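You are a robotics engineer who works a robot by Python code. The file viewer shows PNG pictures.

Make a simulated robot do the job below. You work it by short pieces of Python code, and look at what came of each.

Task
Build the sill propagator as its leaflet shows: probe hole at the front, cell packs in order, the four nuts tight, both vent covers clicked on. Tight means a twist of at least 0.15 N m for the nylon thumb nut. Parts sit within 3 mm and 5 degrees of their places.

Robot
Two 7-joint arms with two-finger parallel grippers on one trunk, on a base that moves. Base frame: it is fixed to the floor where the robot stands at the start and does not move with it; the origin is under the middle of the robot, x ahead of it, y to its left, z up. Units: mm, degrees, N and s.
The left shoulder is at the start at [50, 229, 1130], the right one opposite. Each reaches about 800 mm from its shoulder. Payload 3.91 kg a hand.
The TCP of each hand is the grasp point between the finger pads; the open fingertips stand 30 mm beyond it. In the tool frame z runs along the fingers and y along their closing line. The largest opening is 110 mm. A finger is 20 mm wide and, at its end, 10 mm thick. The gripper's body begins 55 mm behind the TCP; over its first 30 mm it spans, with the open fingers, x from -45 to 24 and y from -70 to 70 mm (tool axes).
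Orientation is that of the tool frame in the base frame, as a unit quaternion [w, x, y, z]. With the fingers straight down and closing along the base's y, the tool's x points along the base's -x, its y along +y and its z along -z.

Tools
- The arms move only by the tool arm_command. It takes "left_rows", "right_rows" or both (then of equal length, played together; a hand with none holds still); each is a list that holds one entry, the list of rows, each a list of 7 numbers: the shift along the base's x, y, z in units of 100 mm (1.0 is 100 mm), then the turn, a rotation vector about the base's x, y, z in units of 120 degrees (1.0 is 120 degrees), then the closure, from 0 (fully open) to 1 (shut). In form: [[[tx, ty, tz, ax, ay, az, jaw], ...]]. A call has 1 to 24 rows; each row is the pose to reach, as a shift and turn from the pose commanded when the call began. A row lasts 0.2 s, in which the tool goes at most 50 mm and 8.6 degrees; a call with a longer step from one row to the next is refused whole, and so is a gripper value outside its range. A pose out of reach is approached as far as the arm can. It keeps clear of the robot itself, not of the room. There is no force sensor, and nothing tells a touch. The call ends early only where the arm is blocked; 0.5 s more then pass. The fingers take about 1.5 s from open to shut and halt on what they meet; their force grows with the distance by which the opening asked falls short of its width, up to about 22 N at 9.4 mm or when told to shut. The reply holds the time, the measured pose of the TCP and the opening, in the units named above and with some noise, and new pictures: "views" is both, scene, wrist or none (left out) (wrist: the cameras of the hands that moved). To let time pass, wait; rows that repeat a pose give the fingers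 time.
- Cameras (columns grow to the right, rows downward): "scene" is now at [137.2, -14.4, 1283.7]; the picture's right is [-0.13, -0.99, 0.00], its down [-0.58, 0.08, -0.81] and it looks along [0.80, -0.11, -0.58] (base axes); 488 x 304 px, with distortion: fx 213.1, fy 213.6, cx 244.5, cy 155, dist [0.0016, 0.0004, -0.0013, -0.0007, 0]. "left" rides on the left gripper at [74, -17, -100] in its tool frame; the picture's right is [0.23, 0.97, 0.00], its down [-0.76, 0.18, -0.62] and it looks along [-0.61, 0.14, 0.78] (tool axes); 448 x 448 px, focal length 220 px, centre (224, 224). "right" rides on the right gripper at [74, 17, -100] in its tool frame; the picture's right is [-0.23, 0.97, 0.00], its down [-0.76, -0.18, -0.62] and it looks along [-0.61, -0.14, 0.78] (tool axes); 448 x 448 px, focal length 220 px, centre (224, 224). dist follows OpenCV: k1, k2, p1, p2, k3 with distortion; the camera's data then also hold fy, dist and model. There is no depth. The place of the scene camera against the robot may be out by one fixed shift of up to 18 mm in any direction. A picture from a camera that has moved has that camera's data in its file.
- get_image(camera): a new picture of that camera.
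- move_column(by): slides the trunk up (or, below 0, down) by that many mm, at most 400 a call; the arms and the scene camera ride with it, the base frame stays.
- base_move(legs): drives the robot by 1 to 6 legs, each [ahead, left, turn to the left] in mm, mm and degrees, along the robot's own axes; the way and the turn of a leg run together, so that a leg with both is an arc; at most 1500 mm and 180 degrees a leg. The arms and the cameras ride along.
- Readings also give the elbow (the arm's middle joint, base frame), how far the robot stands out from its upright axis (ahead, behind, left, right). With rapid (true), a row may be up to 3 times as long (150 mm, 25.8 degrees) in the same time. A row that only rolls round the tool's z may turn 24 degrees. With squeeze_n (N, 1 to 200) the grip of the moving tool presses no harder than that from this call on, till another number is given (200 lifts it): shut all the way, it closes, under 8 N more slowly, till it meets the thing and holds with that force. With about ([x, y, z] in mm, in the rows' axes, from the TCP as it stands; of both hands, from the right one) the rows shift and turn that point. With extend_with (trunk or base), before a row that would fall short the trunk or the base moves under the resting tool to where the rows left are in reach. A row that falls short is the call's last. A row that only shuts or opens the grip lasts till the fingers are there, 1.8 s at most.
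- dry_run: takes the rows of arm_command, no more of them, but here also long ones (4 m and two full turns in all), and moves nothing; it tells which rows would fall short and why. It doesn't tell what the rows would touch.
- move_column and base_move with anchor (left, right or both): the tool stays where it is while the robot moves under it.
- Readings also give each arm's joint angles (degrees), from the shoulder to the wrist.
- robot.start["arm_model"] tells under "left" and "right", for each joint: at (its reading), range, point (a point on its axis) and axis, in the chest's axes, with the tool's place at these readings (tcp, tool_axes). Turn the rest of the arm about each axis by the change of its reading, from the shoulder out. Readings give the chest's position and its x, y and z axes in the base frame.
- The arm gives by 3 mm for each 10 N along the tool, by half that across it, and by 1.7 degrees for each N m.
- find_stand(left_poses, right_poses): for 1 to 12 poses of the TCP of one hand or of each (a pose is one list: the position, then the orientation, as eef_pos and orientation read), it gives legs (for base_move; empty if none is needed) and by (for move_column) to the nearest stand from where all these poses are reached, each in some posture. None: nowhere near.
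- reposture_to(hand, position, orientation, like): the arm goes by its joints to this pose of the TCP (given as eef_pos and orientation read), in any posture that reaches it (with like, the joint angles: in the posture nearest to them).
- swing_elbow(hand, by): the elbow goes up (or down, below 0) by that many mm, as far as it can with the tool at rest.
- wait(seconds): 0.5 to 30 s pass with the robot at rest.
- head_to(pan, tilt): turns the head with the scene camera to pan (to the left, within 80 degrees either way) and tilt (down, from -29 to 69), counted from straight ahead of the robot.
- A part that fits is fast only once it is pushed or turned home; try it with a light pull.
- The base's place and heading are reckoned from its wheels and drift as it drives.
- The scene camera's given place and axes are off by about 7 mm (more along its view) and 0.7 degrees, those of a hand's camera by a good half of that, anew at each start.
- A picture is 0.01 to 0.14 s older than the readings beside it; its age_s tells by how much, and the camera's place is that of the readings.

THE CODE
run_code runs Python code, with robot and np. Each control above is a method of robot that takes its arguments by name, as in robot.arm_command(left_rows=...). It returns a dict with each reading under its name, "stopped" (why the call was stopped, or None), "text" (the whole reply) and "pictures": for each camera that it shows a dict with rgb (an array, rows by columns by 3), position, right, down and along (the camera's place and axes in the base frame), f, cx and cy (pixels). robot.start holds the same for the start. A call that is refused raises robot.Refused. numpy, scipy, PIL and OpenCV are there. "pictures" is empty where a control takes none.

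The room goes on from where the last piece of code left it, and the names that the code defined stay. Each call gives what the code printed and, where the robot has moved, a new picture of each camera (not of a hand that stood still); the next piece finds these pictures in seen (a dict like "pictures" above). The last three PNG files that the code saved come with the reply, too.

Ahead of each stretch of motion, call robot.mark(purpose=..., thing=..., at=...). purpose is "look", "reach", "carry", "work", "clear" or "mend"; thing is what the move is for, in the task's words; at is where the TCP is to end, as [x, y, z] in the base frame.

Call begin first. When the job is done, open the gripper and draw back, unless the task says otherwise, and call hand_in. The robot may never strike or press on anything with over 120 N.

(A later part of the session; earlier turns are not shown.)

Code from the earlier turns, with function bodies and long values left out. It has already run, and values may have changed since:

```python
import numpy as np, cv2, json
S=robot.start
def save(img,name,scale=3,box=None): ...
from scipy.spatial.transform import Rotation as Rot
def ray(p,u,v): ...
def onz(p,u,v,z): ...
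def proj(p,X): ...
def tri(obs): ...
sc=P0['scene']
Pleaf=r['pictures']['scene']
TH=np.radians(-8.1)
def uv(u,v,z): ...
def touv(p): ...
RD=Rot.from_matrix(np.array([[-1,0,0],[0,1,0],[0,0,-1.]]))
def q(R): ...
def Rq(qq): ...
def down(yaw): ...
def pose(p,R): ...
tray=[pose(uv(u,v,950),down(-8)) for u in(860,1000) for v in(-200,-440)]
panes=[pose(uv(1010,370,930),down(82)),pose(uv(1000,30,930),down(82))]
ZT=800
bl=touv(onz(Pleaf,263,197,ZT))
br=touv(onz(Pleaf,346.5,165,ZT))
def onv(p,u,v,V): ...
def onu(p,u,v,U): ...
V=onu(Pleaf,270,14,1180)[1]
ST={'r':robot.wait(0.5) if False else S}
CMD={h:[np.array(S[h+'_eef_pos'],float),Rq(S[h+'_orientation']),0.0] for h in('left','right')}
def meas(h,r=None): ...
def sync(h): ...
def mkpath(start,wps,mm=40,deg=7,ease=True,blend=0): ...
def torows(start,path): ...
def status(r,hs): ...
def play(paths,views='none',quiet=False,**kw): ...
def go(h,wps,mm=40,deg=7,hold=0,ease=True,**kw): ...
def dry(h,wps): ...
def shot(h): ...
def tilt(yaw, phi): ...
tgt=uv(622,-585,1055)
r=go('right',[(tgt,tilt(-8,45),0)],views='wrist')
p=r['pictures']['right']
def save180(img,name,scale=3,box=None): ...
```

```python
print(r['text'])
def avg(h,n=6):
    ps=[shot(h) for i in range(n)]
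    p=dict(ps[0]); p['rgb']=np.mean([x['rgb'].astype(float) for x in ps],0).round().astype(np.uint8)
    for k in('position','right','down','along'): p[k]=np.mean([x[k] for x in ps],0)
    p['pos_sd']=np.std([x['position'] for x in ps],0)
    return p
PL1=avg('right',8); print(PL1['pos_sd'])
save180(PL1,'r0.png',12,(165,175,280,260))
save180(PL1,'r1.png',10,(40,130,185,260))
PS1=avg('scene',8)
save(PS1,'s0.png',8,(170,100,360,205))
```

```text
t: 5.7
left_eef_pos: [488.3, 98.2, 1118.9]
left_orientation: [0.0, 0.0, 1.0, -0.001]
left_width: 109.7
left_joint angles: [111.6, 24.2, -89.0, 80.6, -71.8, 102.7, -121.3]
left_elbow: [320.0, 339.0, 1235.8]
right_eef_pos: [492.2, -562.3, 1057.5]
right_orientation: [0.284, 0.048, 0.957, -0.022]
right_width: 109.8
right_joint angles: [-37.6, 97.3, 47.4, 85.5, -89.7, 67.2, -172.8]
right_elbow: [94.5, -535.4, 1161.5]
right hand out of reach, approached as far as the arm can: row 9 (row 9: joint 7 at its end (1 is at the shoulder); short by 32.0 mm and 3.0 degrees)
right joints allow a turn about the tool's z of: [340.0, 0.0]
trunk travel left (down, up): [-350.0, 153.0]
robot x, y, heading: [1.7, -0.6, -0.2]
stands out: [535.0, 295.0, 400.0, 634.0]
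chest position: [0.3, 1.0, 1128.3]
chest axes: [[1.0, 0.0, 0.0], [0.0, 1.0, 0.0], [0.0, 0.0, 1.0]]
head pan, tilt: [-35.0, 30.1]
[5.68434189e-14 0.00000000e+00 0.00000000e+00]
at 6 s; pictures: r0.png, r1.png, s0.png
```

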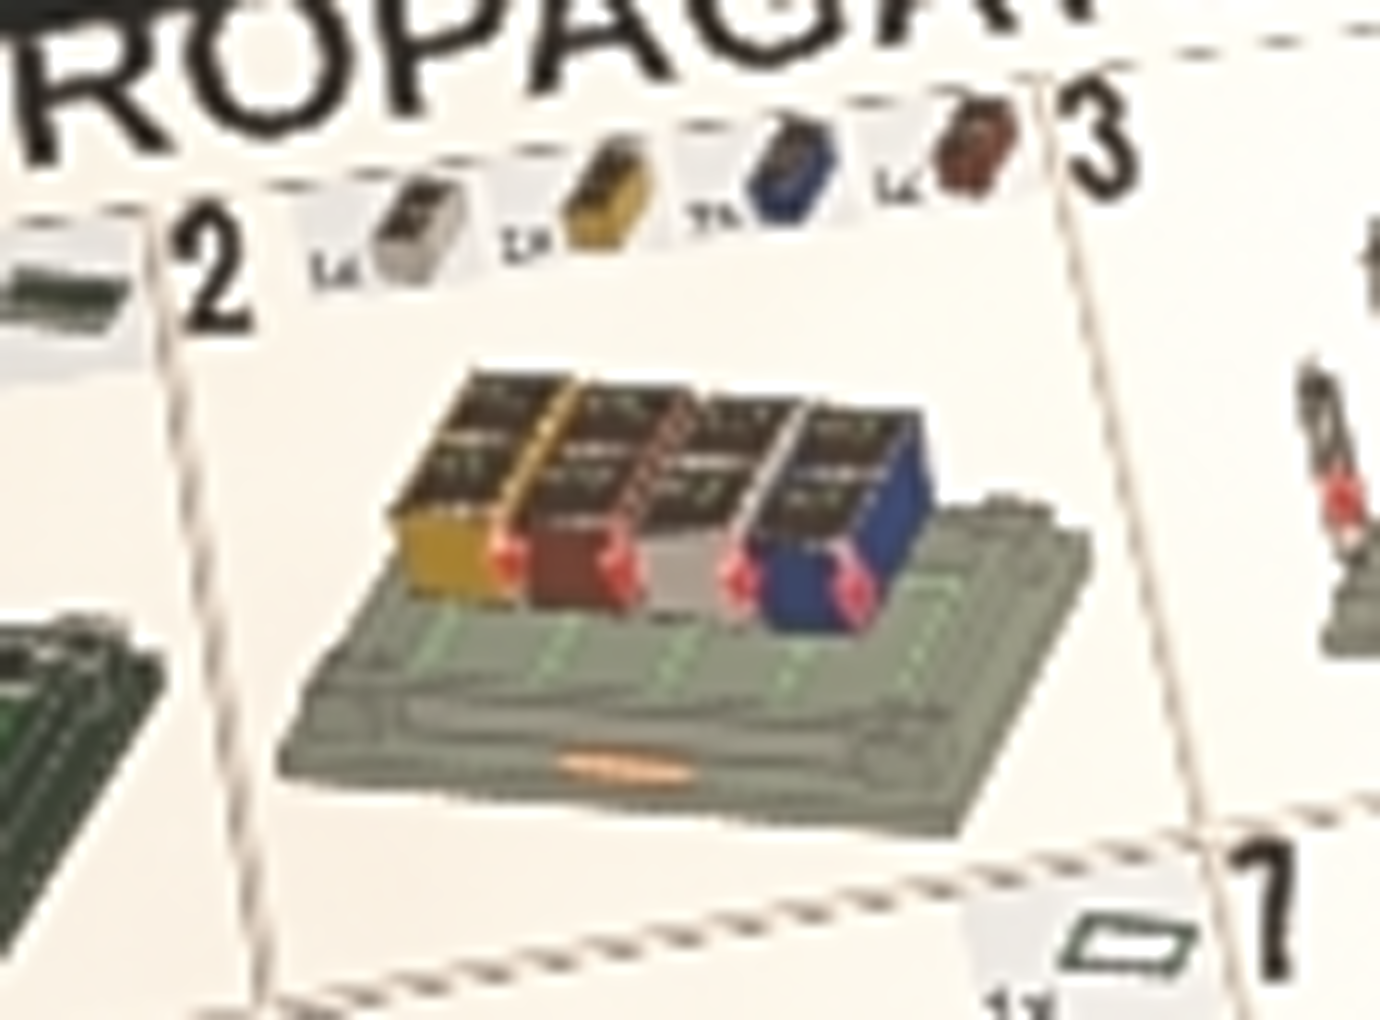

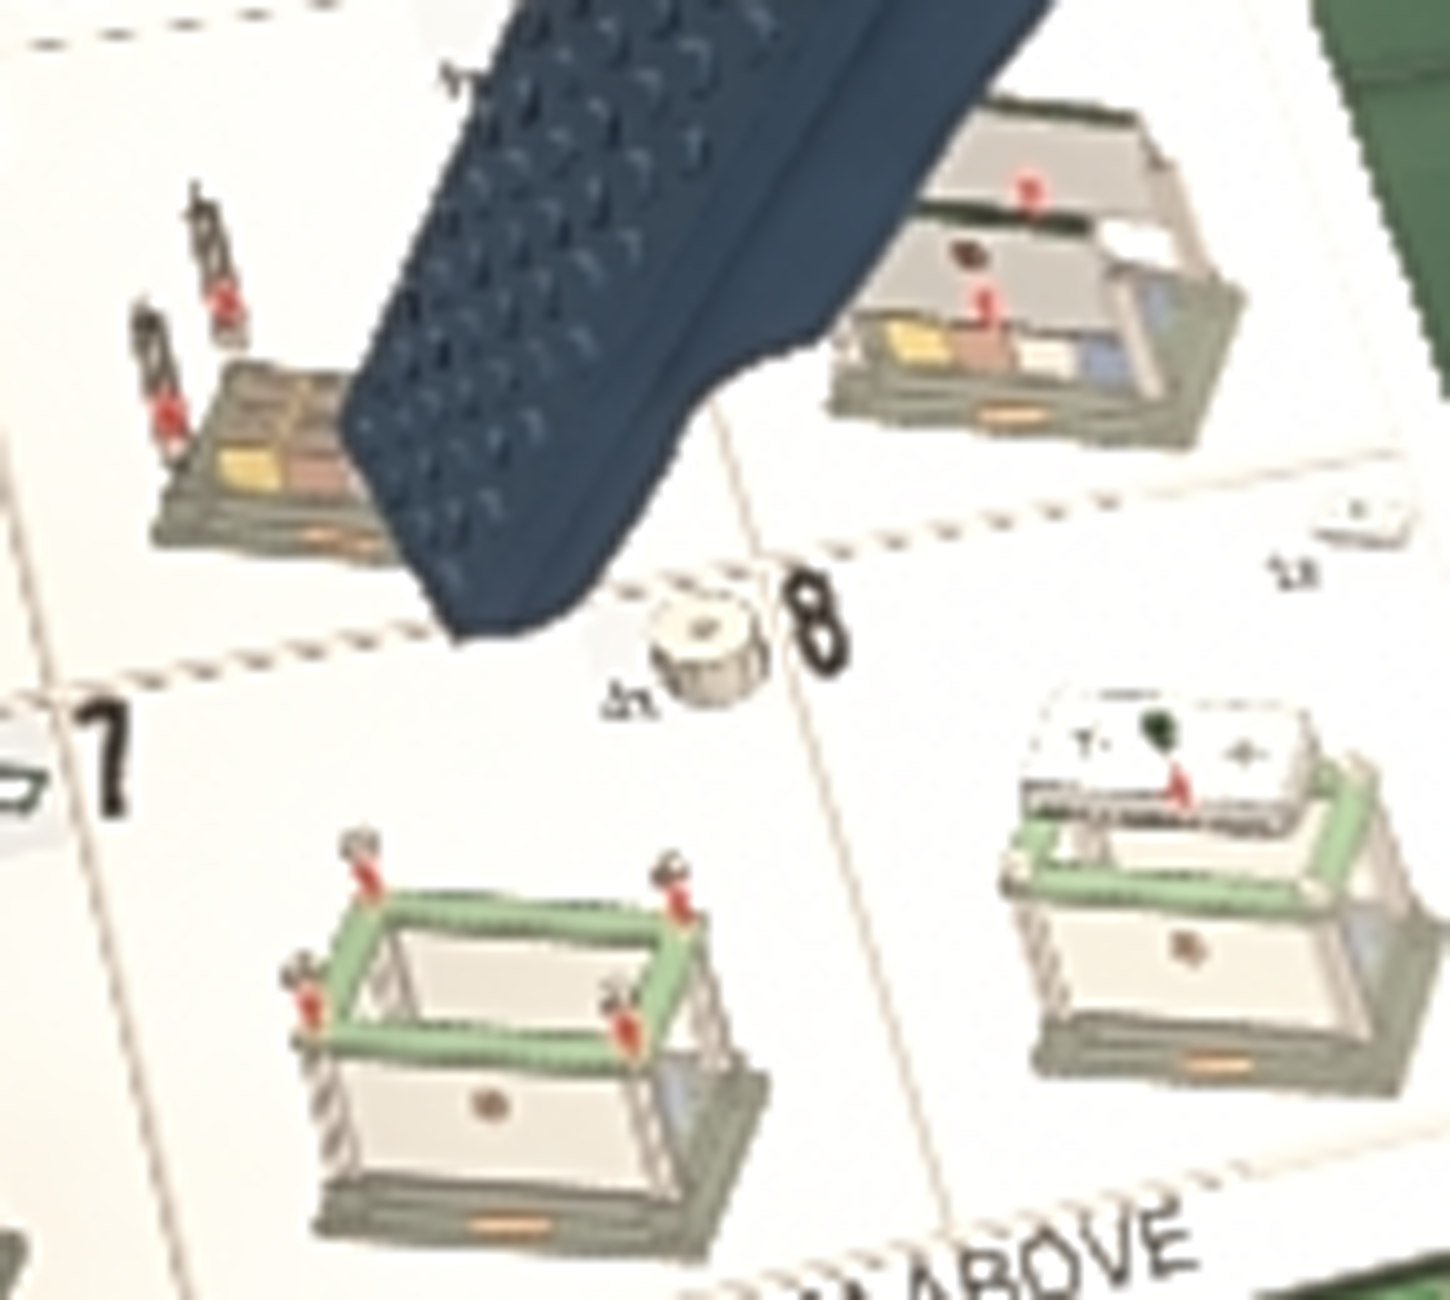

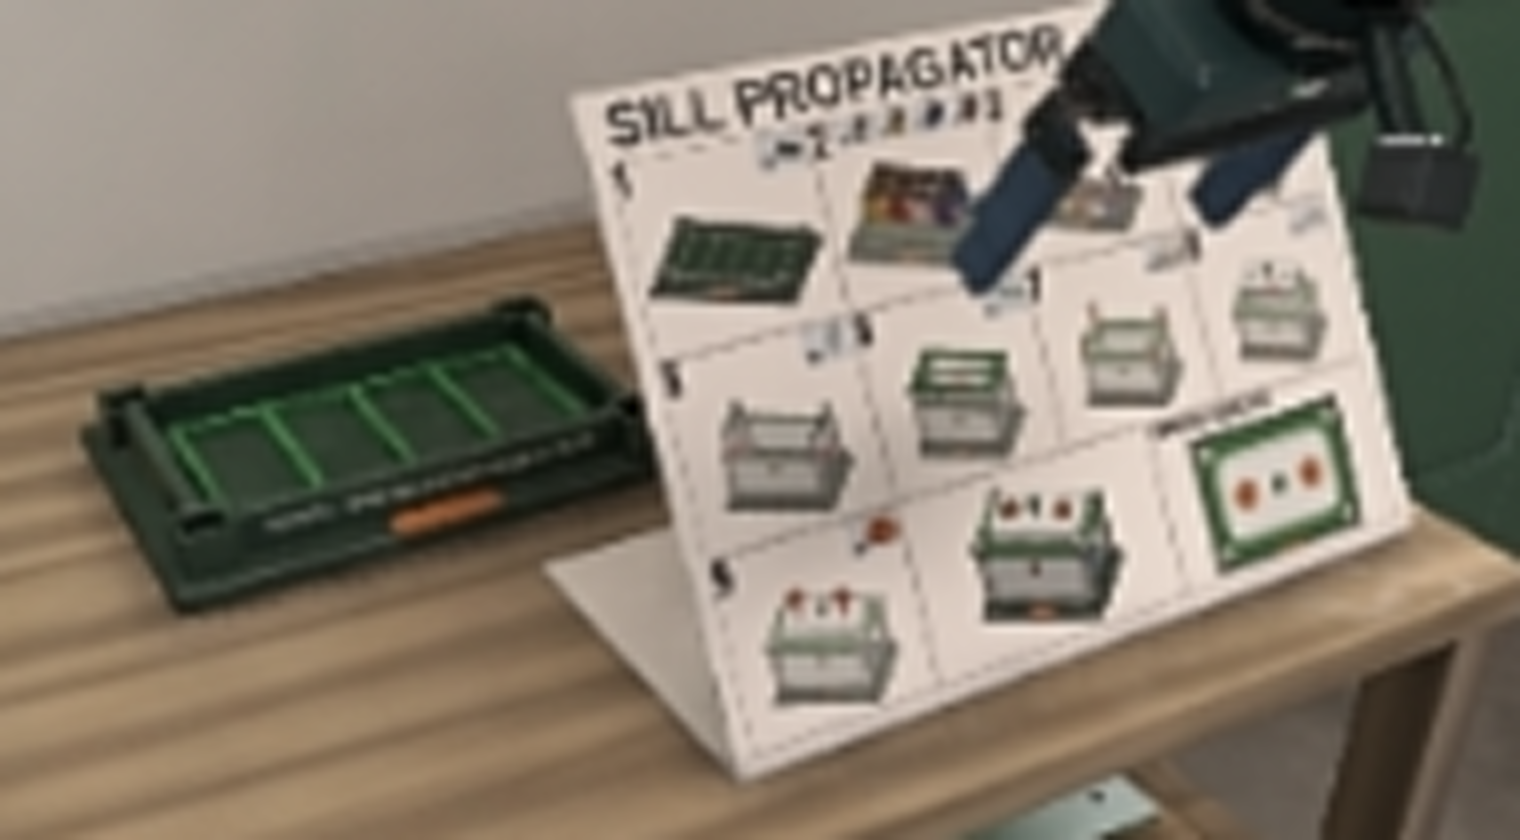

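```python
sync('right')
for h in ('right','left'):
  for u in (780,830,880,920,960,1000,1030,1060):
    out=[]
    for v in (-330,-100,100,370):
        x=robot.find_stand(**{h+'_poses':[pose(uv(u,v,950),down(-8))]})
        L=x.get('legs')
        if L: 
            b=touv(np.array([L[0][0],L[0][1],0])); out.append(f"v{v}: u{b[0]:.0f} v{b[1]:.0f} hd{sum(l[2] for l in L):.0f} by{x['by']:.0f}")
        else: out.append(f"v{v}: {L}")
    print(h,u,' | '.join(out))
```

```text
right 780 v-330: u233 v-43 hd0 by0 | v-100: u223 v32 hd0 by0 | v100: u212 v106 hd15 by0 | v370: u191 v254 hd30 by0
right 830 v-330: u233 v-43 hd15 by0 | v-100: u223 v32 hd15 by0 | v100: u223 v32 hd30 by0 | v370: u212 v106 hd60 by0
right 880 v-330: u233 v-43 hd30 by0 | v-100: u223 v32 hd30 by0 | v100: u202 v180 hd30 by0 | v370: u191 v254 hd60 by0
right 920 v-330: u233 v-43 hd30 by0 | v-100: u223 v32 hd60 by0 | v100: u223 v32 hd60 by0 | v370: u191 v254 hd60 by0
right 960 v-330: u233 v-43 hd30 by0 | v-100: u233 v-43 hd60 by0 | v100: u223 v32 hd60 by0 | v370: u191 v254 hd60 by0
right 1000 v-330: u201 v-350 hd60 by0 | v-100: u233 v-43 hd60 by0 | v100: u223 v32 hd60 by0 | v370: None
right 1030 v-330: None | v-100: u233 v-43 hd60 by0 | v100: u233 v-43 hd90 by0 | v370: None
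right 1060 v-330: None | v-100: None | v100: None | v370: None
left 780 v-330: u201 v-350 hd-30 by0 | v-100: u233 v-43 hd-30 by0 | v100: u233 v-43 hd-15 by0 | v370: u212 v106 hd-15 by0
left 830 v-330: u180 v-202 hd-60 by0 | v-100: u159 v-53 hd-60 by0 | v100: u233 v-43 hd-30 by0 | v370: u212 v106 hd-30 by0
left 880 v-330: u201 v-350 hd-60 by0 | v-100: u233 v-43 hd-60 by0 | v100: u223 v32 hd-60 by0 | v370: u212 v106 hd-60 by0
left 920 v-330: u212 v-424 hd-60 by0 | v-100: u233 v-43 hd-60 by0 | v100: u223 v32 hd-60 by0 | v370: u202 v180 hd-60 by0
left 960 v-330: u212 v-424 hd-60 by0 | v-100: u233 v-43 hd-90 by0 | v100: u233 v-43 hd-60 by0 | v370: u202 v180 hd-60 by0
left 1000 v-330: u212 v-424 hd-60 by0 | v-100: u233 v-43 hd-90 by0 | v100: u233 v-43 hd-60 by0 | v370: None
left 1030 v-330: None | v-100: u233 v-43 hd-90 by0 | v100: u223 v32 hd-90 by0 | v370: None
left 1060 v-330: None | v-100: None | v100: None | v370: None
at 6 s; pictures: scene
```

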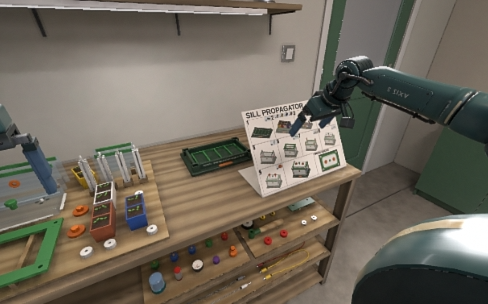

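```python
from scipy.optimize import least_squares
AM=S['arm_model']
def fk(h,J):
    m=AM[h]; R=np.eye(3); t=np.zeros(3); pts=[]
    for i in range(7):
        p=np.array(m['point'][i]); a=np.array(m['axis'][i]); a=a/np.linalg.norm(a)
        pts.append(R@p+t)
        Ri=Rot.from_rotvec(a*np.radians(J[i]-m['at'][i])).as_matrix()
        t=t+R@(p-Ri@p); R=R@Ri
    return R@np.array(m['tcp'])+t, R@np.array(m['tool_axes']).T, np.array(pts)
rr=ST['r']
pp,RR,pts=fk('right',rr['right_joint angles']); print(pp+rr['chest position'],rr['right_eef_pos'],pts[3]+rr['chest position'],rr['right_elbow'])
def ik(h,stand,p_uv,R_uv,J0,elb=None,w0=0.002):
    # stand=(u,v,heading rel. table, chest z); pose in table axes
    Rb=Rot.from_euler('z',stand[2],degrees=True).as_matrix(); c=np.array([stand[0],stand[1],stand[3]])
    pt=Rb.T@(np.array(p_uv)-c); Rt=Rb.T@R_uv.as_matrix()
    lo,hi=np.array(AM[h]['range']).T
    def f(J):
        p,R,pts=fk(h,J)
        e=[*(p-pt),*(200*Rot.from_matrix(R@Rt.T).as_rotvec()),*(w0*(J-np.array(J0)))]
        if elb is not None: e.append(0.01*(pts[3][2]+c[2]-elb))
        return e
    s=least_squares(f,np.clip(J0,lo+.1,hi-.1),bounds=(lo,hi),max_nfev=80)
    p,R,pts=fk(h,s.x)
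    return s.x,np.linalg.norm(s.fun[:6]),(Rb@pts.T).T+c
JL=S['left_joint angles']
for hd in(-60,-75):
  st=(228,-120,hd,1170)
  for name,p,yaw in [('terra',(660,110,850),90),('terra',(660,110,850),-90),('yellow',(950,190,850),90),('yellow',(950,190,850),-90),('slot4',(935,-410,860),90),('slot4',(935,-410,860),-90),('post',(900,100,900),0),('BL',(1000,-210,900),0),('FR',(865,-450,900),0)]:
    best=None
    for J0 in (JL,[90,60,-90,60,-90,90,0],[90,60,-90,60,-90,90,120],[90,100,-90,60,-90,90,-120]):
        J,e,pts=ik('left',st,p,down(yaw),J0,elb=1250)
        if best is None or e<best[1]-0.5: best=(J,e,pts)
    J,e,pts=best
    print(hd,name,yaw,J.round(),round(e,1),'elbow',pts[3].round())
```

```text
[ 492.33277608 -561.92633775 1057.2474368 ] [492.2, -562.3, 1057.5] [  93.9895013  -533.59116248 1162.83630914] [94.5, -535.4, 1161.5]
-60 terra 90 [  69.  146. -121.  130. -105.   47.  -45.] 0.0 elbow [ 494.  248. 1249.]
-60 terra -90 [  14.  128. -104.  130. -137.    5. -172.] 0.0 elbow [ 648.  121. 1340.]
-60 yellow 90 [   3.  101.  -81.   51.  -14.   52. -109.] 0.0 elbow [ 718.  104. 1211.]
-60 yellow -90 [ -41.  105.  -61.   51. -164.  -52. -123.] 0.0 elbow [ 739.   61. 1211.]
-60 slot4 90 [ 78.  26. -90.   8. -86.  78. -49.] 3.1 elbow [ 695. -231. 1109.]
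-60 slot4 -90 [  79.   26. -107.    8.  -69.   77.  130.] 3.1 elbow [ 696. -231. 1109.]
-60 post 0 [  49.  116.  -90.   84.  -66.   57. -159.] 0.0 elbow [ 655.  173. 1248.]
-60 BL 0 [ 105.   59. -147.   46.  -51.   66. -146.] 0.0 elbow [ 760.  -64. 1198.]
-60 FR 0 [ 100.   28. -147.   43.  -42.   65. -121.] 0.0 elbow [ 709. -219. 1203.]
-75 terra 90 [  -8.  115. -120.  124.  -86.  -35.  -35.] 0.0 elbow [ 742.  -41. 1287.]
-75 terra -90 [  35.  136. -137.  124. -145.   -3. -172.] 0.0 elbow [ 644.   78. 1339.]
-75 yellow 90 [  76.  114. -147.   40.  -24.   58. -113.] 0.0 elbow [ 710.   78. 1182.]
-75 yellow -90 [ -49.   89.  -92.   40. -121.  -66. -139.] 0.0 elbow [ 756.  -10. 1154.]
-75 slot4 90 [ 100.   58. -147.   48.  -50.   61.  -39.] 0.0 elbow [ 755. -210. 1185.]
-75 slot4 -90 [ 100.   58. -147.   48.  -50.   61.  141.] 0.0 elbow [ 755. -210. 1185.]
-75 post 0 [  65.  133. -111.   80.  -62.   56. -170.] 0.0 elbow [ 646.  128. 1249.]
-75 BL 0 [ -17.   99.  -19.   58.  -61.   65. -144.] 0.1 elbow [ 767.  -60. 1206.]
-75 FR 0 [ 112.   58. -147.   66.  -61.   62. -111.] 0.0 elbow [ 754. -203. 1220.]
at 6 s; pictures: none, as the robot has not moved
```

```python
def T(obs):
    X,e=tri(obs); return touv(X).round(1),e
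print('tray FL',T([(PL1,448-195/4,280-665/4),(PS1,170+178/8,100+612/8)]))
print('board BR',T([(PL1,448-165/4,280-465/4),(PS1,151,160.5)]))
print('leaf 9',T([(PL1,448-468/4,280-840/4),(PS1,170+720/8,100+578/8)]))
print('leaf 5',T([(PL1,448-440/4,280-508/4),(PS1,170+672/8,100+378/8)]))
print('leaf 2',T([(PL1,448-742/4,280-172/4),(PS1,170+820/8,100+143/8)]))
print('leaf knob',T([(PL1,448-1551/4,280-722/4),(PS1,170+1280/8,100+483/8)]))
for n,(u,v,z) in dict(t1=(204.5,172.3,855),t2=(219.7,172.3,855),t3=(208.7,153.7,855),t4=(221.5,153.7,855),b1=(231,172.3,855),b2=(246,172.3,855),b3=(232.5,153.7,855),b4=(246,153.7,855),w1=(209.5,152,855),w2=(222,152,855),w3=(212.5,137.3,855),w4=(224.5,137.3,855),y1=(198.5,123,855),
   tb1=(205.5,182.5,805),tb2=(219.7,182.5,805),post4top=(248,109.5,950),post4b=(247.5,144,805),post1b=(209,145,805),paneLtop=(133,113.5,930),paneRtop=(185.5,113.5,930),pane2Ltop=(138,108.3,930),
   FLs=(296.7,141,830),BLs=(289,123.7,830),BRs=(343,123,830)).items():
    print(n,touv(onz(sc,u,v,z)).round())
```

```text
tray FL (array([ 821.7, -169.7,  810.9]), [3.4, 3.4])
board BR (array([1020.6,  -41.7,  813.4]), [6.5, 6.5])
leaf 9 (array([ 639.9, -363.2,  880.8]), [1.9, 1.9])
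leaf 5 (array([ 682.6, -362.2,  956.8]), [1.9, 1.9])
leaf 2 (array([ 726.3, -460.3, 1030.5]), [2.5, 2.5])
leaf knob (array([ 629.5, -685.2,  843. ]), [1.9, 1.9])
t1 [640. 133. 855.]
t2 [640.  86. 855.]
t3 [739. 134. 855.]
t4 [739.  90. 855.]
b1 [641.  51. 855.]
b2 [641.   5. 855.]
b3 [740.  52. 855.]
b4 [740.   5. 855.]
w1 [749. 133. 855.]
w2 [750.  89. 855.]
w3 [848. 135. 855.]
w4 [849.  89. 855.]
y1 [967. 212. 855.]
tb1 [648. 137. 805.]
tb2 [648.  90. 805.]
post4top [895.  -2. 950.]
post4b [879.  -1. 805.]
post1b [870. 157. 805.]
paneLtop [898. 443. 930.]
paneRtop [901. 240. 930.]
pane2Ltop [947. 444. 930.]
FLs [ 864. -198.  830.]
BLs [1012. -191.  830.]
BRs [1021. -440.  830.]
at 6 s; pictures: none, as the robot has not moved
```

```python
def play(paths,views='none',quiet=False,**kw):
    n=max(len(p) for p in paths.values())
    paths={h:p+[p[-1]]*(n-len(p)) for h,p in paths.items()}
    i=0
    while i<n:
        k=min(24,n-i)
        for h,p in paths.items():
            acc=0;prev=CMD[h][1]
            for m in range(k):
                acc+=np.degrees((p[i+m][1]*prev.inv()).magnitude());prev=p[i+m][1]
                if acc>176: k=m;break
        args={h+'_rows':[torows(CMD[h],p[i:i+k])] for h,p in paths.items()}
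        last=i+k>=n
        if last and views!='none': args['views']=views
        r=robot.arm_command(**args,**kw); ST['r']=r
        for h,p in paths.items(): CMD[h]=list(p[i+k-1])
        i+=k
        short='out of reach' in r['text']
        r['bad']=bool(r['stopped']) or short
        if r['bad']:
            print('STOPPED/SHORT',r['text']); status(r,paths)
            for h in paths: sync(h)
            return r
    if not quiet: status(r,paths)
    return r
robot.mark(purpose="clear",thing="leaflet",at=[300,-300,1070])
r=go('right',[([300,-300,1070],down(-25),0)])
```

```text
right t 8.1 uv [ 336.3 -256.1 1069.9] err [-2.9 -1.3 -0.1] rot err [-0.14 -0.09 -0.43] w 109.8 J [-27.6, 104.8, 52.6, 131.3, -64.1, 98.7, -101.5] elbow [ 181. -506. 1206.]
at 8 s; pictures: scene, right
```

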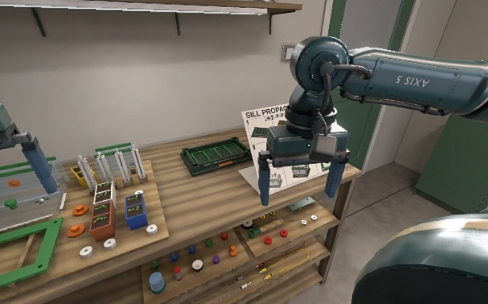

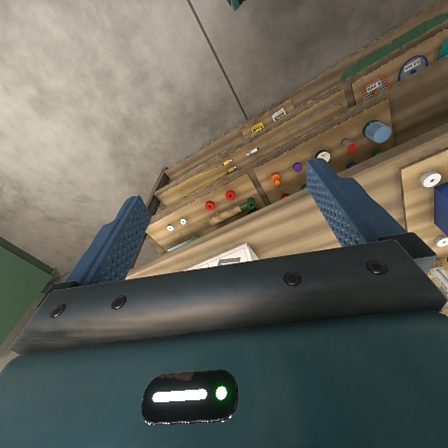

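```python
def base_to(u,v,hd,**kw):
    x,y,h=ST['r']['robot x, y, heading']
    H=hd+np.degrees(TH); dh=H-h
    d=uv(u,v,0)[:2]-np.array([x,y])
    legs=[]
    if abs(dh)>1.0: legs.append([0,0,float(dh)]); hh=np.radians(H)
    else: hh=np.radians(h)
    legs.append([float(d[0]*np.cos(hh)+d[1]*np.sin(hh)),float(-d[0]*np.sin(hh)+d[1]*np.cos(hh)),0])
    print(legs)
    r=robot.base_move(legs=legs,**kw); ST['r']=r
    for k in('left','right'): sync(k)
    x,y,h=r['robot x, y, heading']; print('base uv',touv([x,y,0]).round(1),'hd',h-np.degrees(TH),r['stopped'])
    return r
robot.mark(purpose="reach",thing="cell packs",at=list(map(float,uv(553,-524,1119))))
r=base_to(224,-150,-60); print(r['text'])
r=robot.head_to(pan=62,tilt=36); ST['r']=r
PS2=avg('scene',6); save(PS2,'s0.png',3)
```

```text
[[0, 0, -67.89999999999999], [240.7130295849476, 117.63616148563159, 0]]
base uv [ 217.5 -154.1    0. ] hd -60.800000000000004 None
t: 13.3
left_eef_pos: [465.3, -599.2, 1118.5]
left_orientation: [0.0, 0.563, 0.826, 0.001]
left_width: 109.7
left_joint angles: [111.7, 24.1, -88.9, 80.5, -71.8, 102.8, -121.3]
left_elbow: [620.8, -355.6, 1236.1]
right_eef_pos: [24.0, -565.7, 1069.4]
right_orientation: [0.001, 0.731, 0.683, -0.001]
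right_width: 109.8
right_joint angles: [-27.6, 104.8, 52.6, 131.2, -64.1, 98.7, -101.6]
right_elbow: [-256.6, -469.5, 1207.5]
trunk travel left (down, up): [-347.0, 156.0]
robot x, y, heading: [193.6, -183.2, -68.9]
stands out: [535.0, 295.0, 400.0, 592.0]
chest position: [193.5, -180.1, 1127.0]
chest axes: [[0.3656, -0.9308, -0.0002], [0.9308, 0.3656, -0.0002], [0.0002, -0.0001, 1.0]]
head pan, tilt: [-35.0, 30.1]
at 15 s; pictures: scene, right, left, s0.png
```

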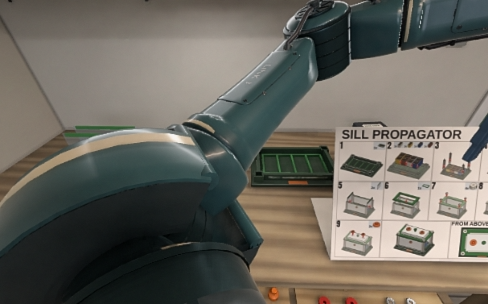

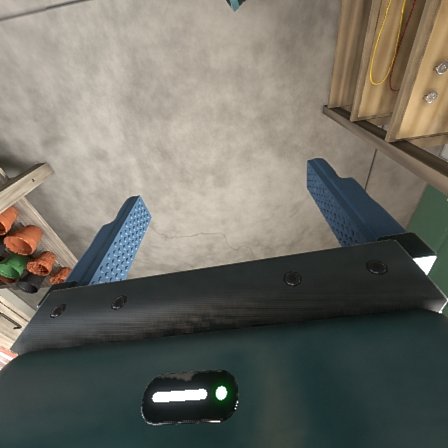

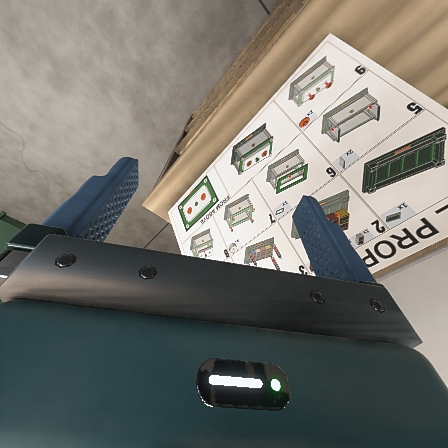

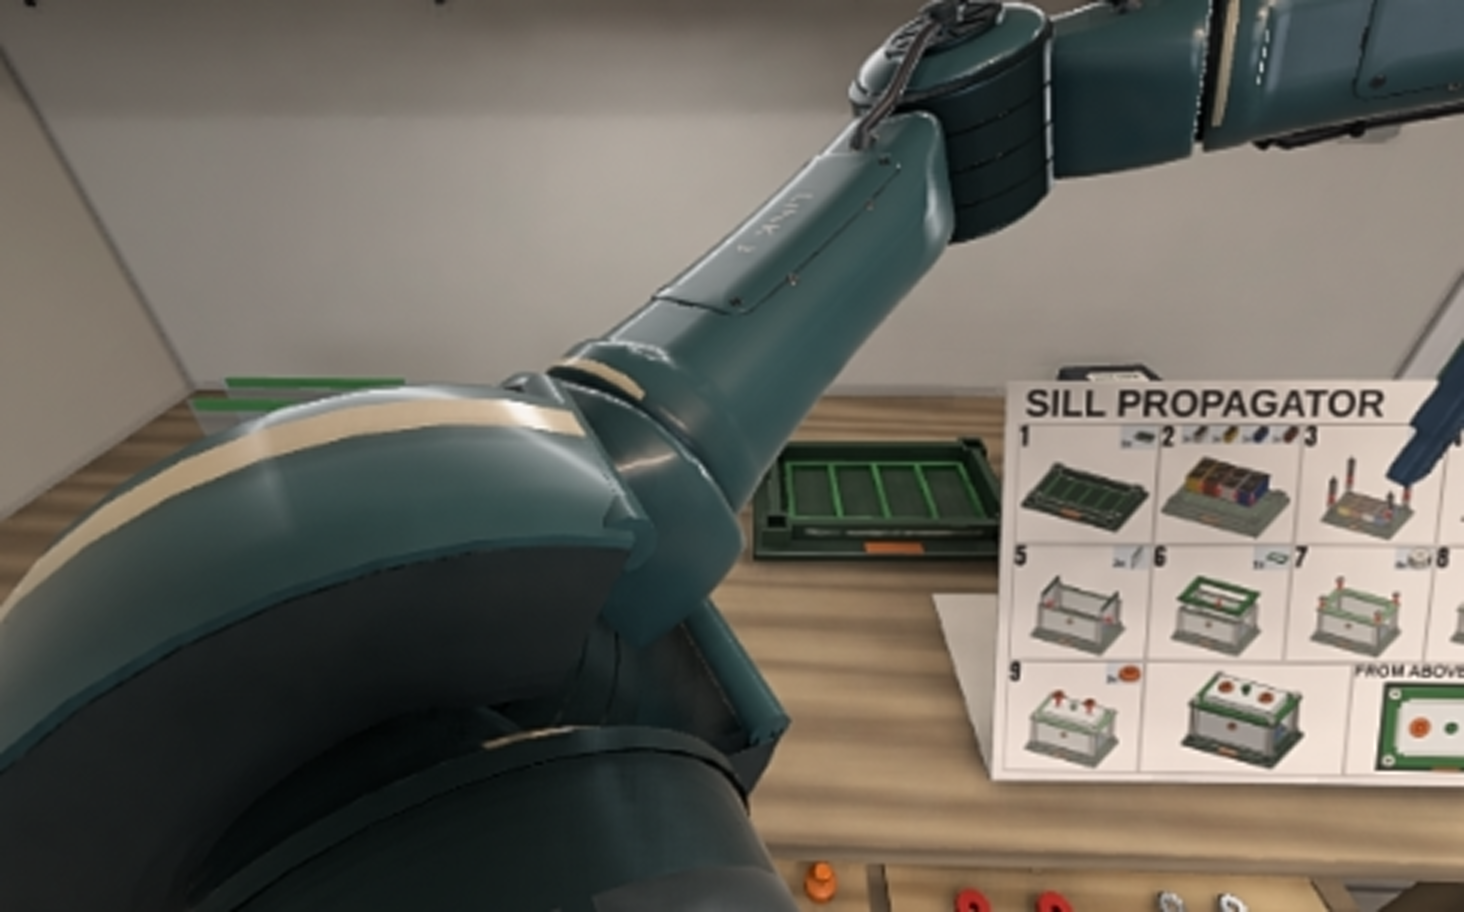

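```python
THd=np.degrees(TH)
def D(yaw): return down(yaw+THd)
def TL(yaw,phi): return tilt(yaw+THd,phi)
print('leaf TL',onv(PS2,335.3,127,-352),onu(PS2,335.3,127,760),'BL',touv(onz(PS2,330.5,260,810)),'wedge',touv(onz(PS2,311,198,810)),'trayFL',touv(onz(PS2,251,186.5,810)))
print('table edge',touv(onz(PS2,260,286,810)),touv(onz(PS2,480,290,810)))
dry('left',[(uv(660,-300,1118),D(-30)),(uv(880,-290,1020),D(10))])
```

```text
leaf TL [ 738.02678651 -352.         1068.21350641] [ 760.         -361.82798395 1056.45916518] BL [ 594.67853779 -360.47991131  810.        ] wedge [ 780.17835526 -358.3928182   810.        ] trayFL [ 823.45602911 -181.29750958  810.        ]
table edge [ 536.59797097 -200.56197396  810.        ] [ 541.04279042 -642.29593428  810.        ]
every row is in reach
at 15 s; pictures: scene
```

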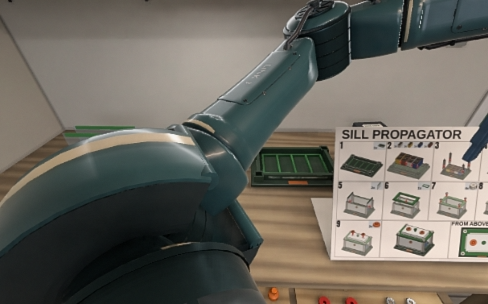

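```python
V={}
def snap(name,h='left',n=4):
    p=avg(h,n); pp,RR=meas(h); p['tcp']=pp; p['R']=RR; p['w']=ST['r'][h+'_width']; p['cmd']=list(CMD[h]); p['J']=ST['r'][h+'_joint angles']; V[name]=p
    return p
tgt=uv(890,-285,1000)
robot.mark(purpose="look",thing="base tray",at=list(map(float,tgt)))
r=go('left',[(uv(690,-240,1118),D(-30)),(uv(810,-235,1075),D(-5)),(tgt,D(10))])
p=snap('t1'); save180(p,'l0.png',4,(0,0,448,280))
```

```text
left t 19.6 uv [ 889.8 -285.2 1000.2] err [-0.2 -0.2  0.2] rot err [0.11 0.   0.05] w 109.7 J [118.2, 73.3, -115.0, 79.2, -82.8, 93.7, -105.2] elbow [ 742.  -24. 1170.]
at 20 s; pictures: scene, left, l0.png
```

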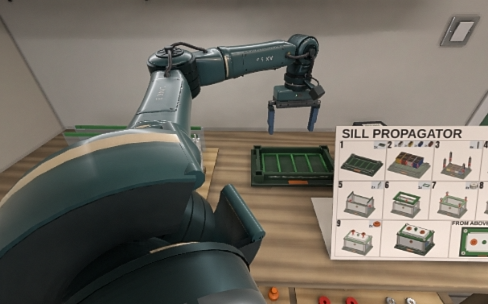

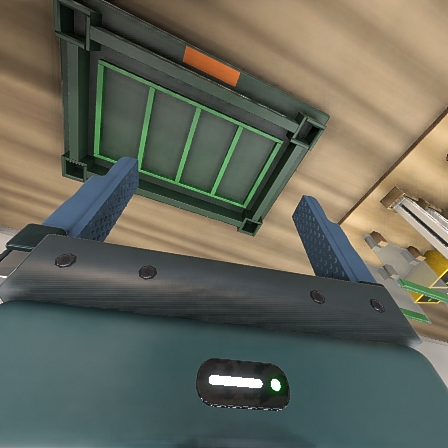

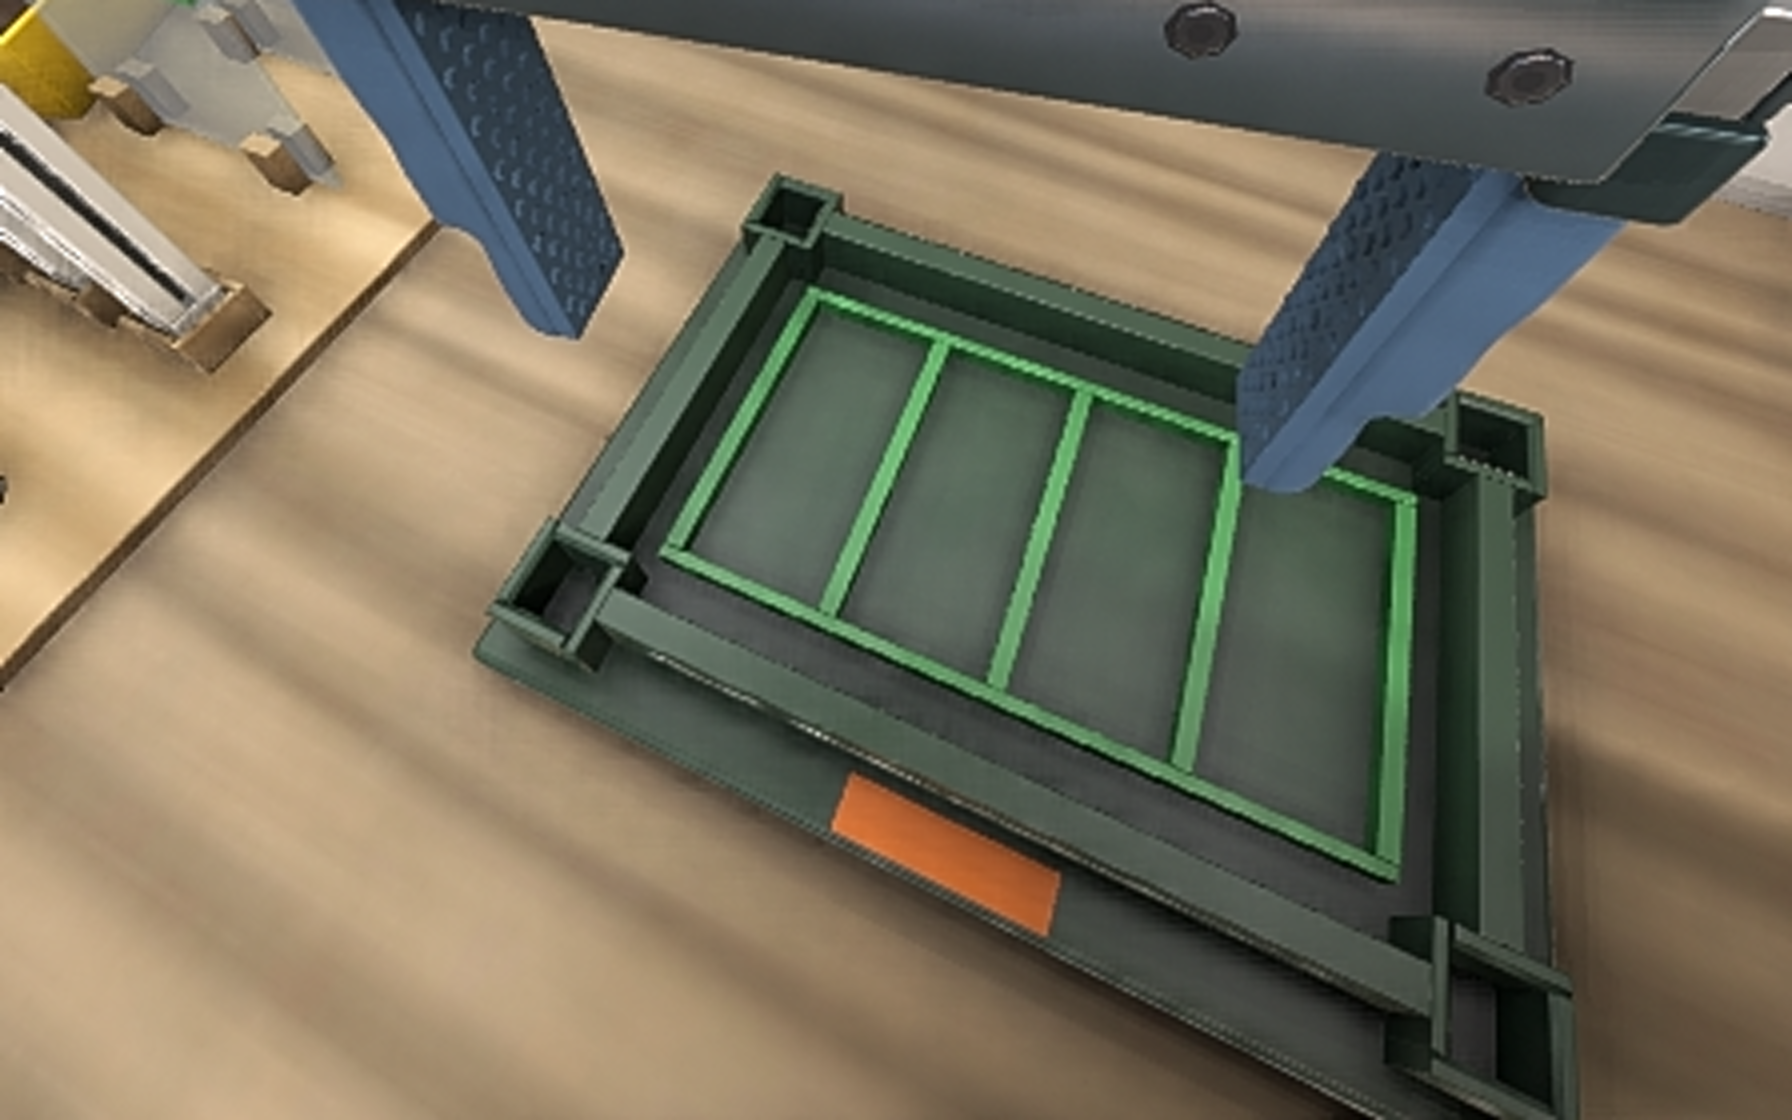

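```python
tgt=uv(915,-235,950)
robot.mark(purpose="look",thing="base tray",at=list(map(float,tgt)))
r=go('left',[(uv(915,-270,945),D(100))])
p=snap('t2'); save180(p,'l0.png',4,(0,0,448,280))
r=go('left',[(uv(915,-240,960),D(200))])
p=snap('t3'); save180(p,'l1.png',4,(0,0,448,280))
```

```text
left t 22.8 uv [ 915.1 -271.4  944. ] err [ 0.1 -1.4 -1. ] rot err [ 0.08  0.08 -0.12] w 109.7 J [110.6, 74.2, -115.9, 74.6, -83.1, 85.9, -20.8] elbow [ 746.  -24. 1154.] 
left t 26.4 uv [ 914.5 -240.7  960.5] err [-0.5 -0.7  0.5] rot err [-0.   -0.    0.16] w 109.7 J [119.6, 78.8, -121.4, 77.9, -84.2, 89.0, 78.2] elbow [ 736.    4. 1154.]
at 26 s; pictures: scene, left, l0.png, l1.png
```

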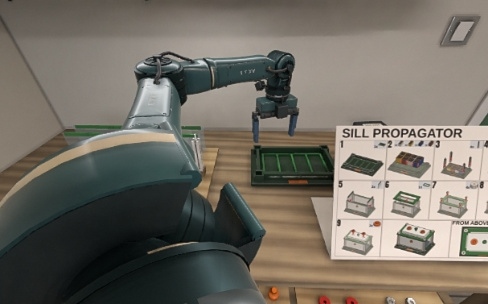

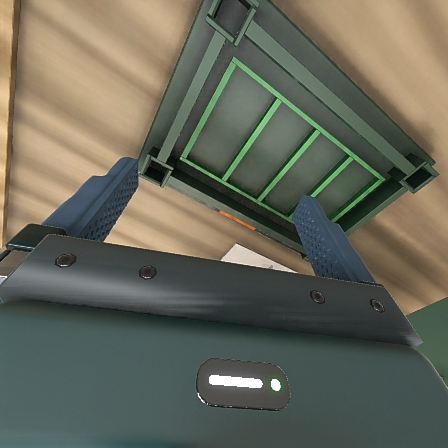

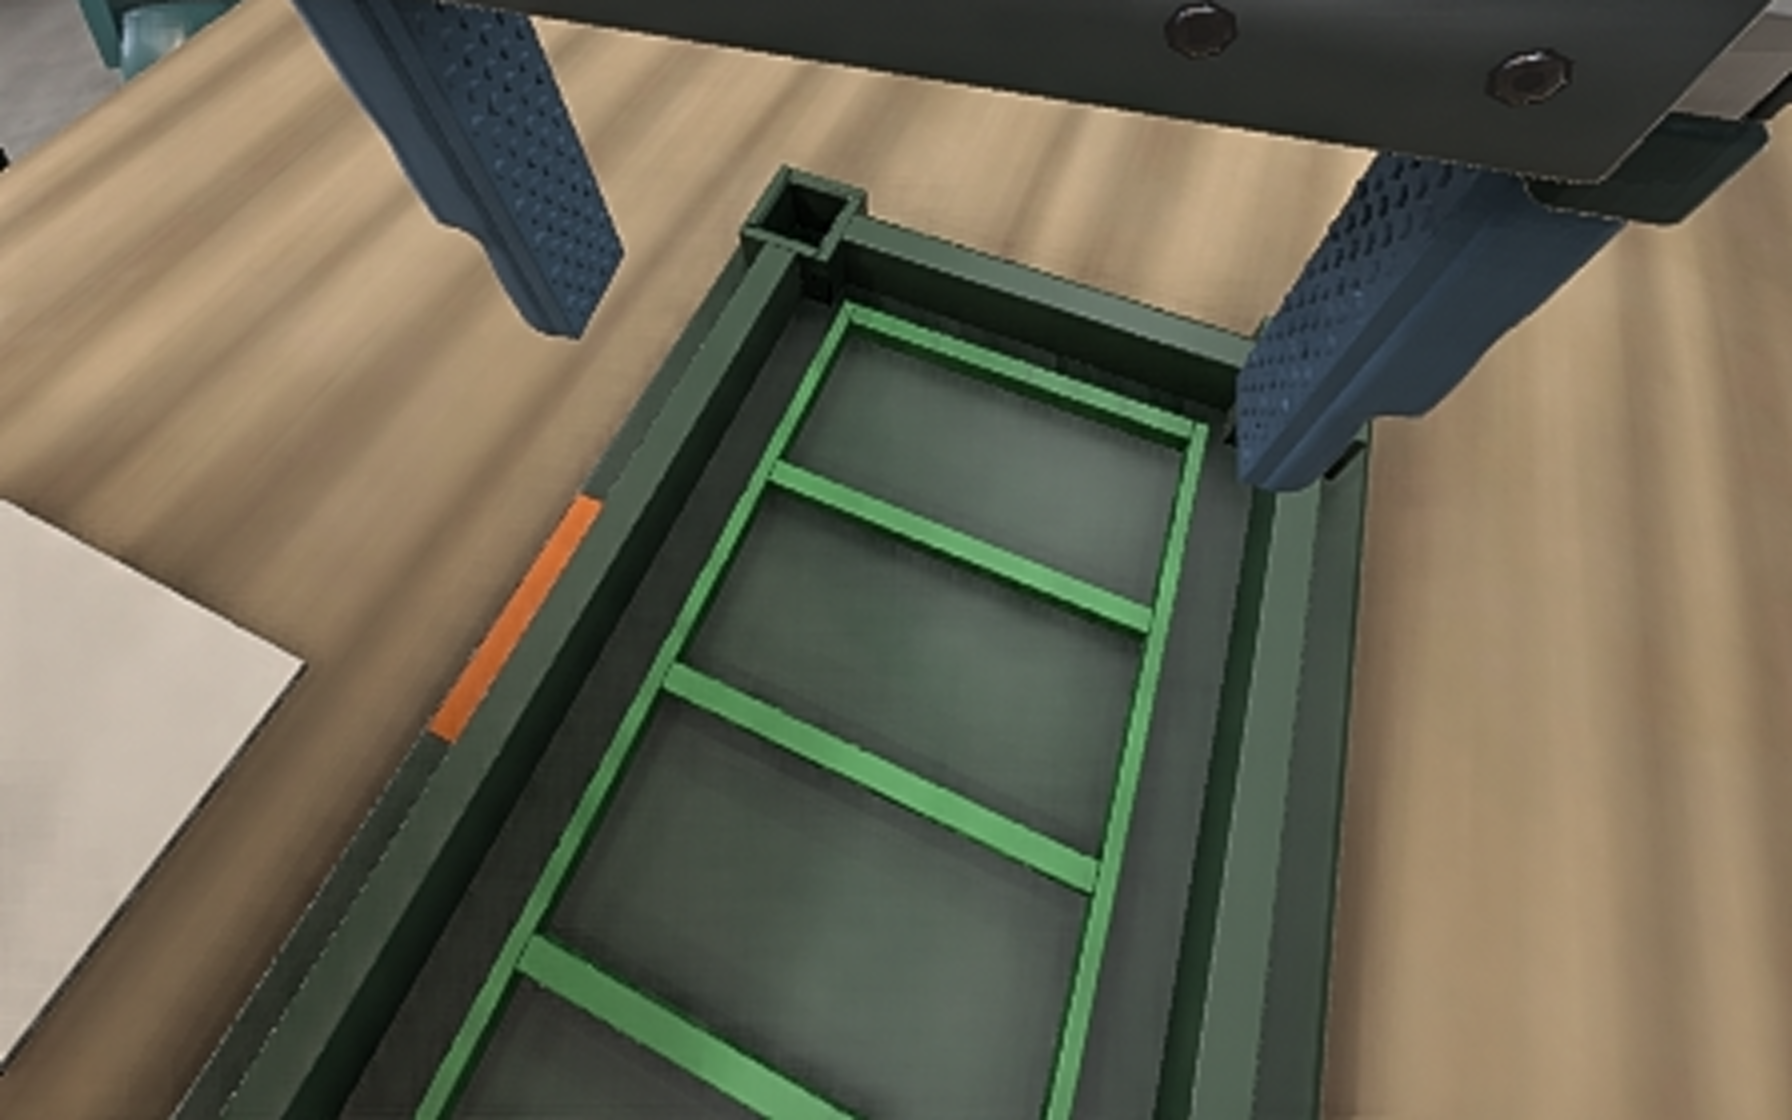

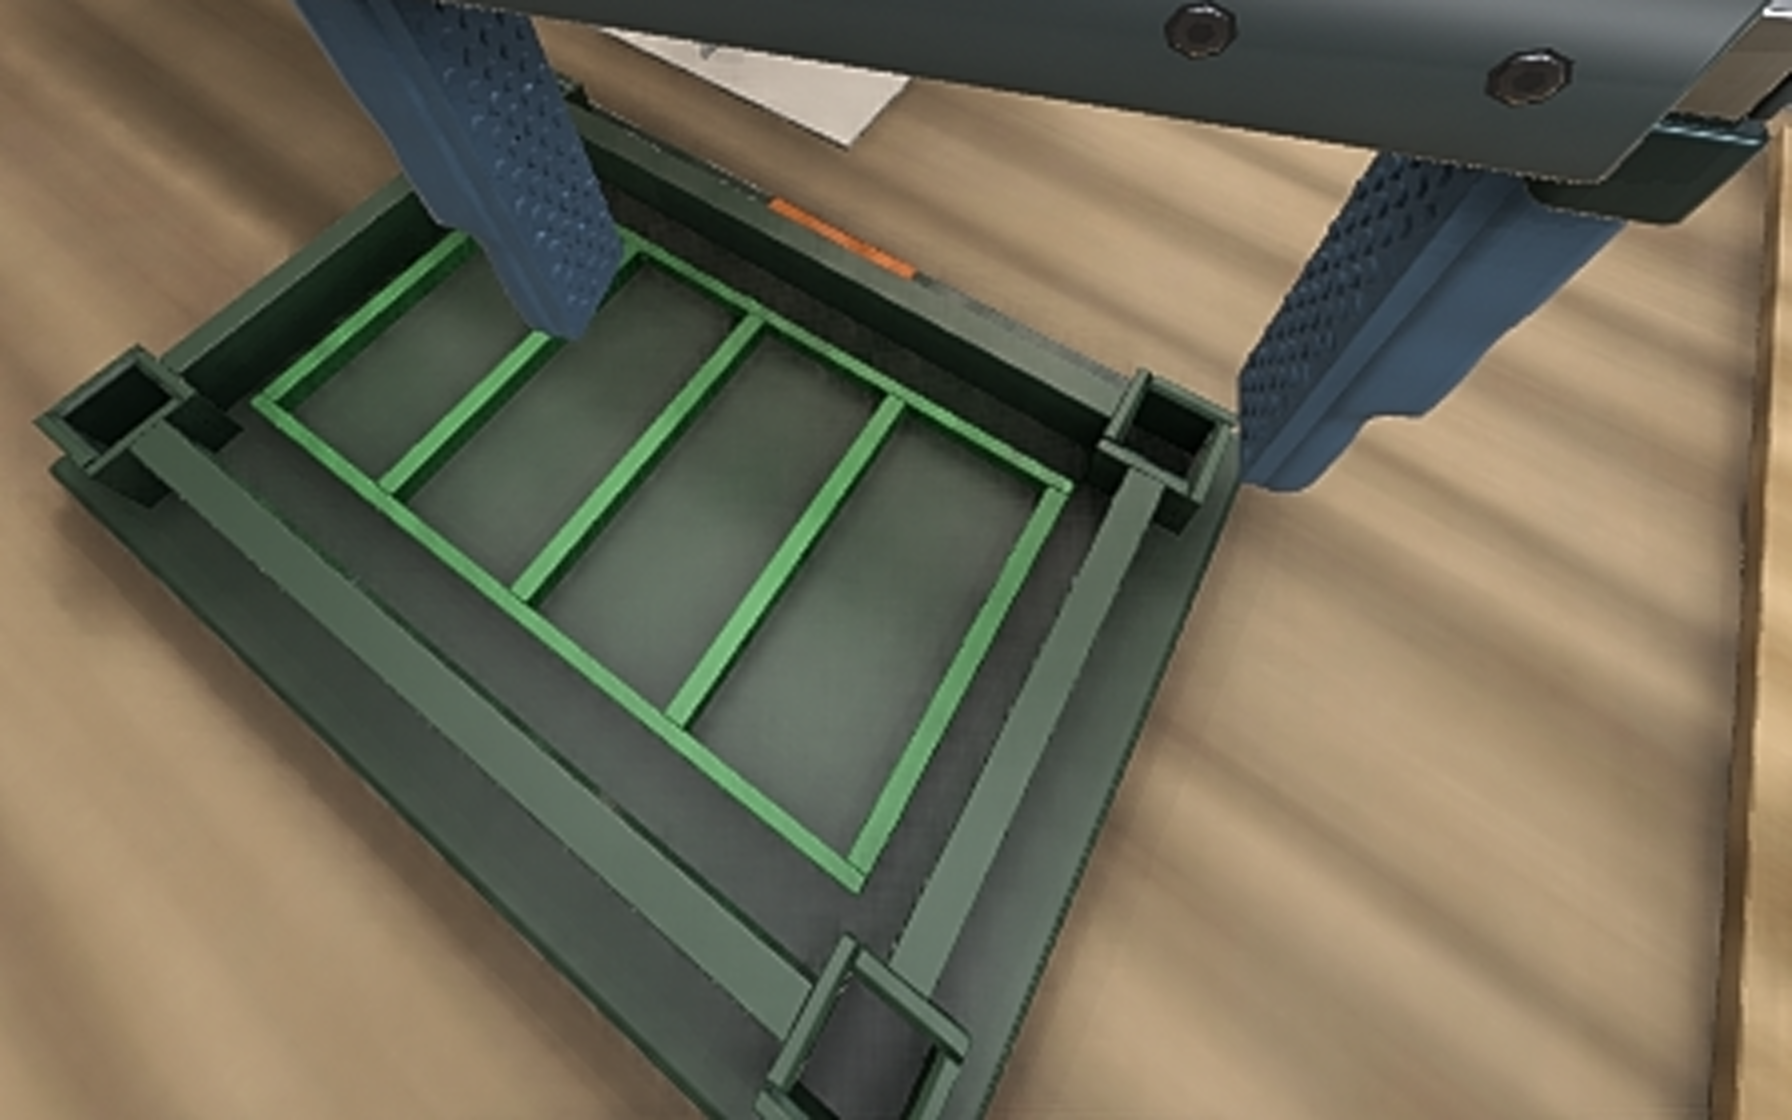

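```python
for k in V:
    p=V[k]; Rm=p['R'].as_matrix()
    print(k,(Rm.T@(p['position']-p['tcp'])).round(2),(Rm.T@np.array([p['right'],p['down'],p['along']]).T).T.round(4).tolist(),p['f'],p['age_s'])
def tool_cam(ks):
    ps=[];Rs=[]
    for k in ks:
        p=V[k]; Rm=p['R'].as_matrix(); ps.append(Rm.T@(p['position']-p['tcp'])); Rs.append(Rot.from_matrix(Rm.T@np.array([p['right'],p['down'],p['along']]).T))
    return np.mean(ps,0),Rot.concatenate(Rs).mean()
PC0,RC0=tool_cam(V.keys())
def o4(X,Y): return (448-X/4,280-Y/4)
OBS={'gFL':dict(t1=(661,553),t2=(848,302),t3=(1073,484)),
'gFR':dict(t1=(1396,881)),
'gBL':dict(t1=(812,287),t2=(1208,425),t3=(860,891)),
'gBR':dict(t1=(1417,497),t3=(252,402)),
'd1f':dict(t1=(828,612),t2=(773,468),t3=(895,399)),
'd1b':dict(t1=(941,343),t2=(1151,617),t3=(674,720)),
'd2f':dict(t1=(997,686),t2=(668,675),t3=(755,316)),
'd2b':dict(t1=(1082,396),t2=(1095,874),t3=(520,595)),
'd3f':dict(t1=(1183,768),t2=(527,951),t3=(633,248)),
'labL':dict(t1=(832,830),t2=(581,493),t3=(916,270)),
'labR':dict(t1=(1048,937),t2=(429,728),t3=(779,198)),
'wedge':dict(t2=(305,662),t3=(850,147)),
}
for n,o in OBS.items():
    if len(o)>1: print(n,T([(V[k],*o4(*xy)) for k,xy in o.items()]))
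# fingers, nominal
def tproj(X,pc=PC0,rc=RC0):
    c=(np.atleast_2d(X)-pc)@rc.as_matrix(); return np.stack([224+220.3*c[:,0]/c[:,2],224+220.3*c[:,1]/c[:,2]],1)
f=tproj(np.array([[10,54.85,30],[-10,54.85,30],[10,-54.85,30],[-10,-54.85,30]])); print(np.stack([(448-f[:,0])*4,(280-f[:,1])*4],1))
```

```text
t1 [  73.99  -15.89 -101.23] [[0.2255, 0.9742, 0.0004], [-0.7616, 0.1767, -0.6235], [-0.6075, 0.1404, 0.7819]] 220.3 0.033
t2 [  71.07  -18.55 -101.53] [[0.2267, 0.974, 0.001], [-0.7614, 0.1779, -0.6234], [-0.6074, 0.1406, 0.782]] 220.3 0.014
t3 [  76.17  -17.67 -100.1 ] [[0.2261, 0.9741, 0.0009], [-0.7613, 0.1771, -0.6237], [-0.6077, 0.1403, 0.7817]] 220.3 0.045
gFL (array([ 874.3, -209.9,  825.4]), [1.3, 1.3, 1.4])
gBL (array([ 980.6, -208.6,  826.7]), [1.7, 1.1, 2.0])
gBR (array([ 983.5, -424.1,  825. ]), [1.4, 1.4])
d1f (array([ 878.9, -265. ,  825.6]), [1.3, 0.9, 0.7])
d1b (array([ 977.6, -262.8,  826.1]), [1.0, 1.1, 1.1])
d2f (array([ 879.5, -317.7,  825.7]), [1.2, 1.2, 1.2])
d2b (array([ 978. , -315.3,  824.5]), [1.1, 1.4, 1.1])
d3f (array([ 880.3, -370. ,  824.3]), [1.5, 1.1, 1.4])
labL (array([ 831.5, -288.2,  816.6]), [1.6, 1.4, 1.4])
labR (array([ 832.2, -347.5,  816.6]), [1.9, 1.4, 2.2])
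wedge (array([ 785.7, -348. ,  801.8]), [1.3, 1.3])
[[ 569.48117736  342.36648015]
 [ 618.14909047  251.43399596]
 [1225.64310728  481.90810969]
 [1225.50445384  370.05667032]]
at 26 s; pictures: none, as the robot has not moved
```

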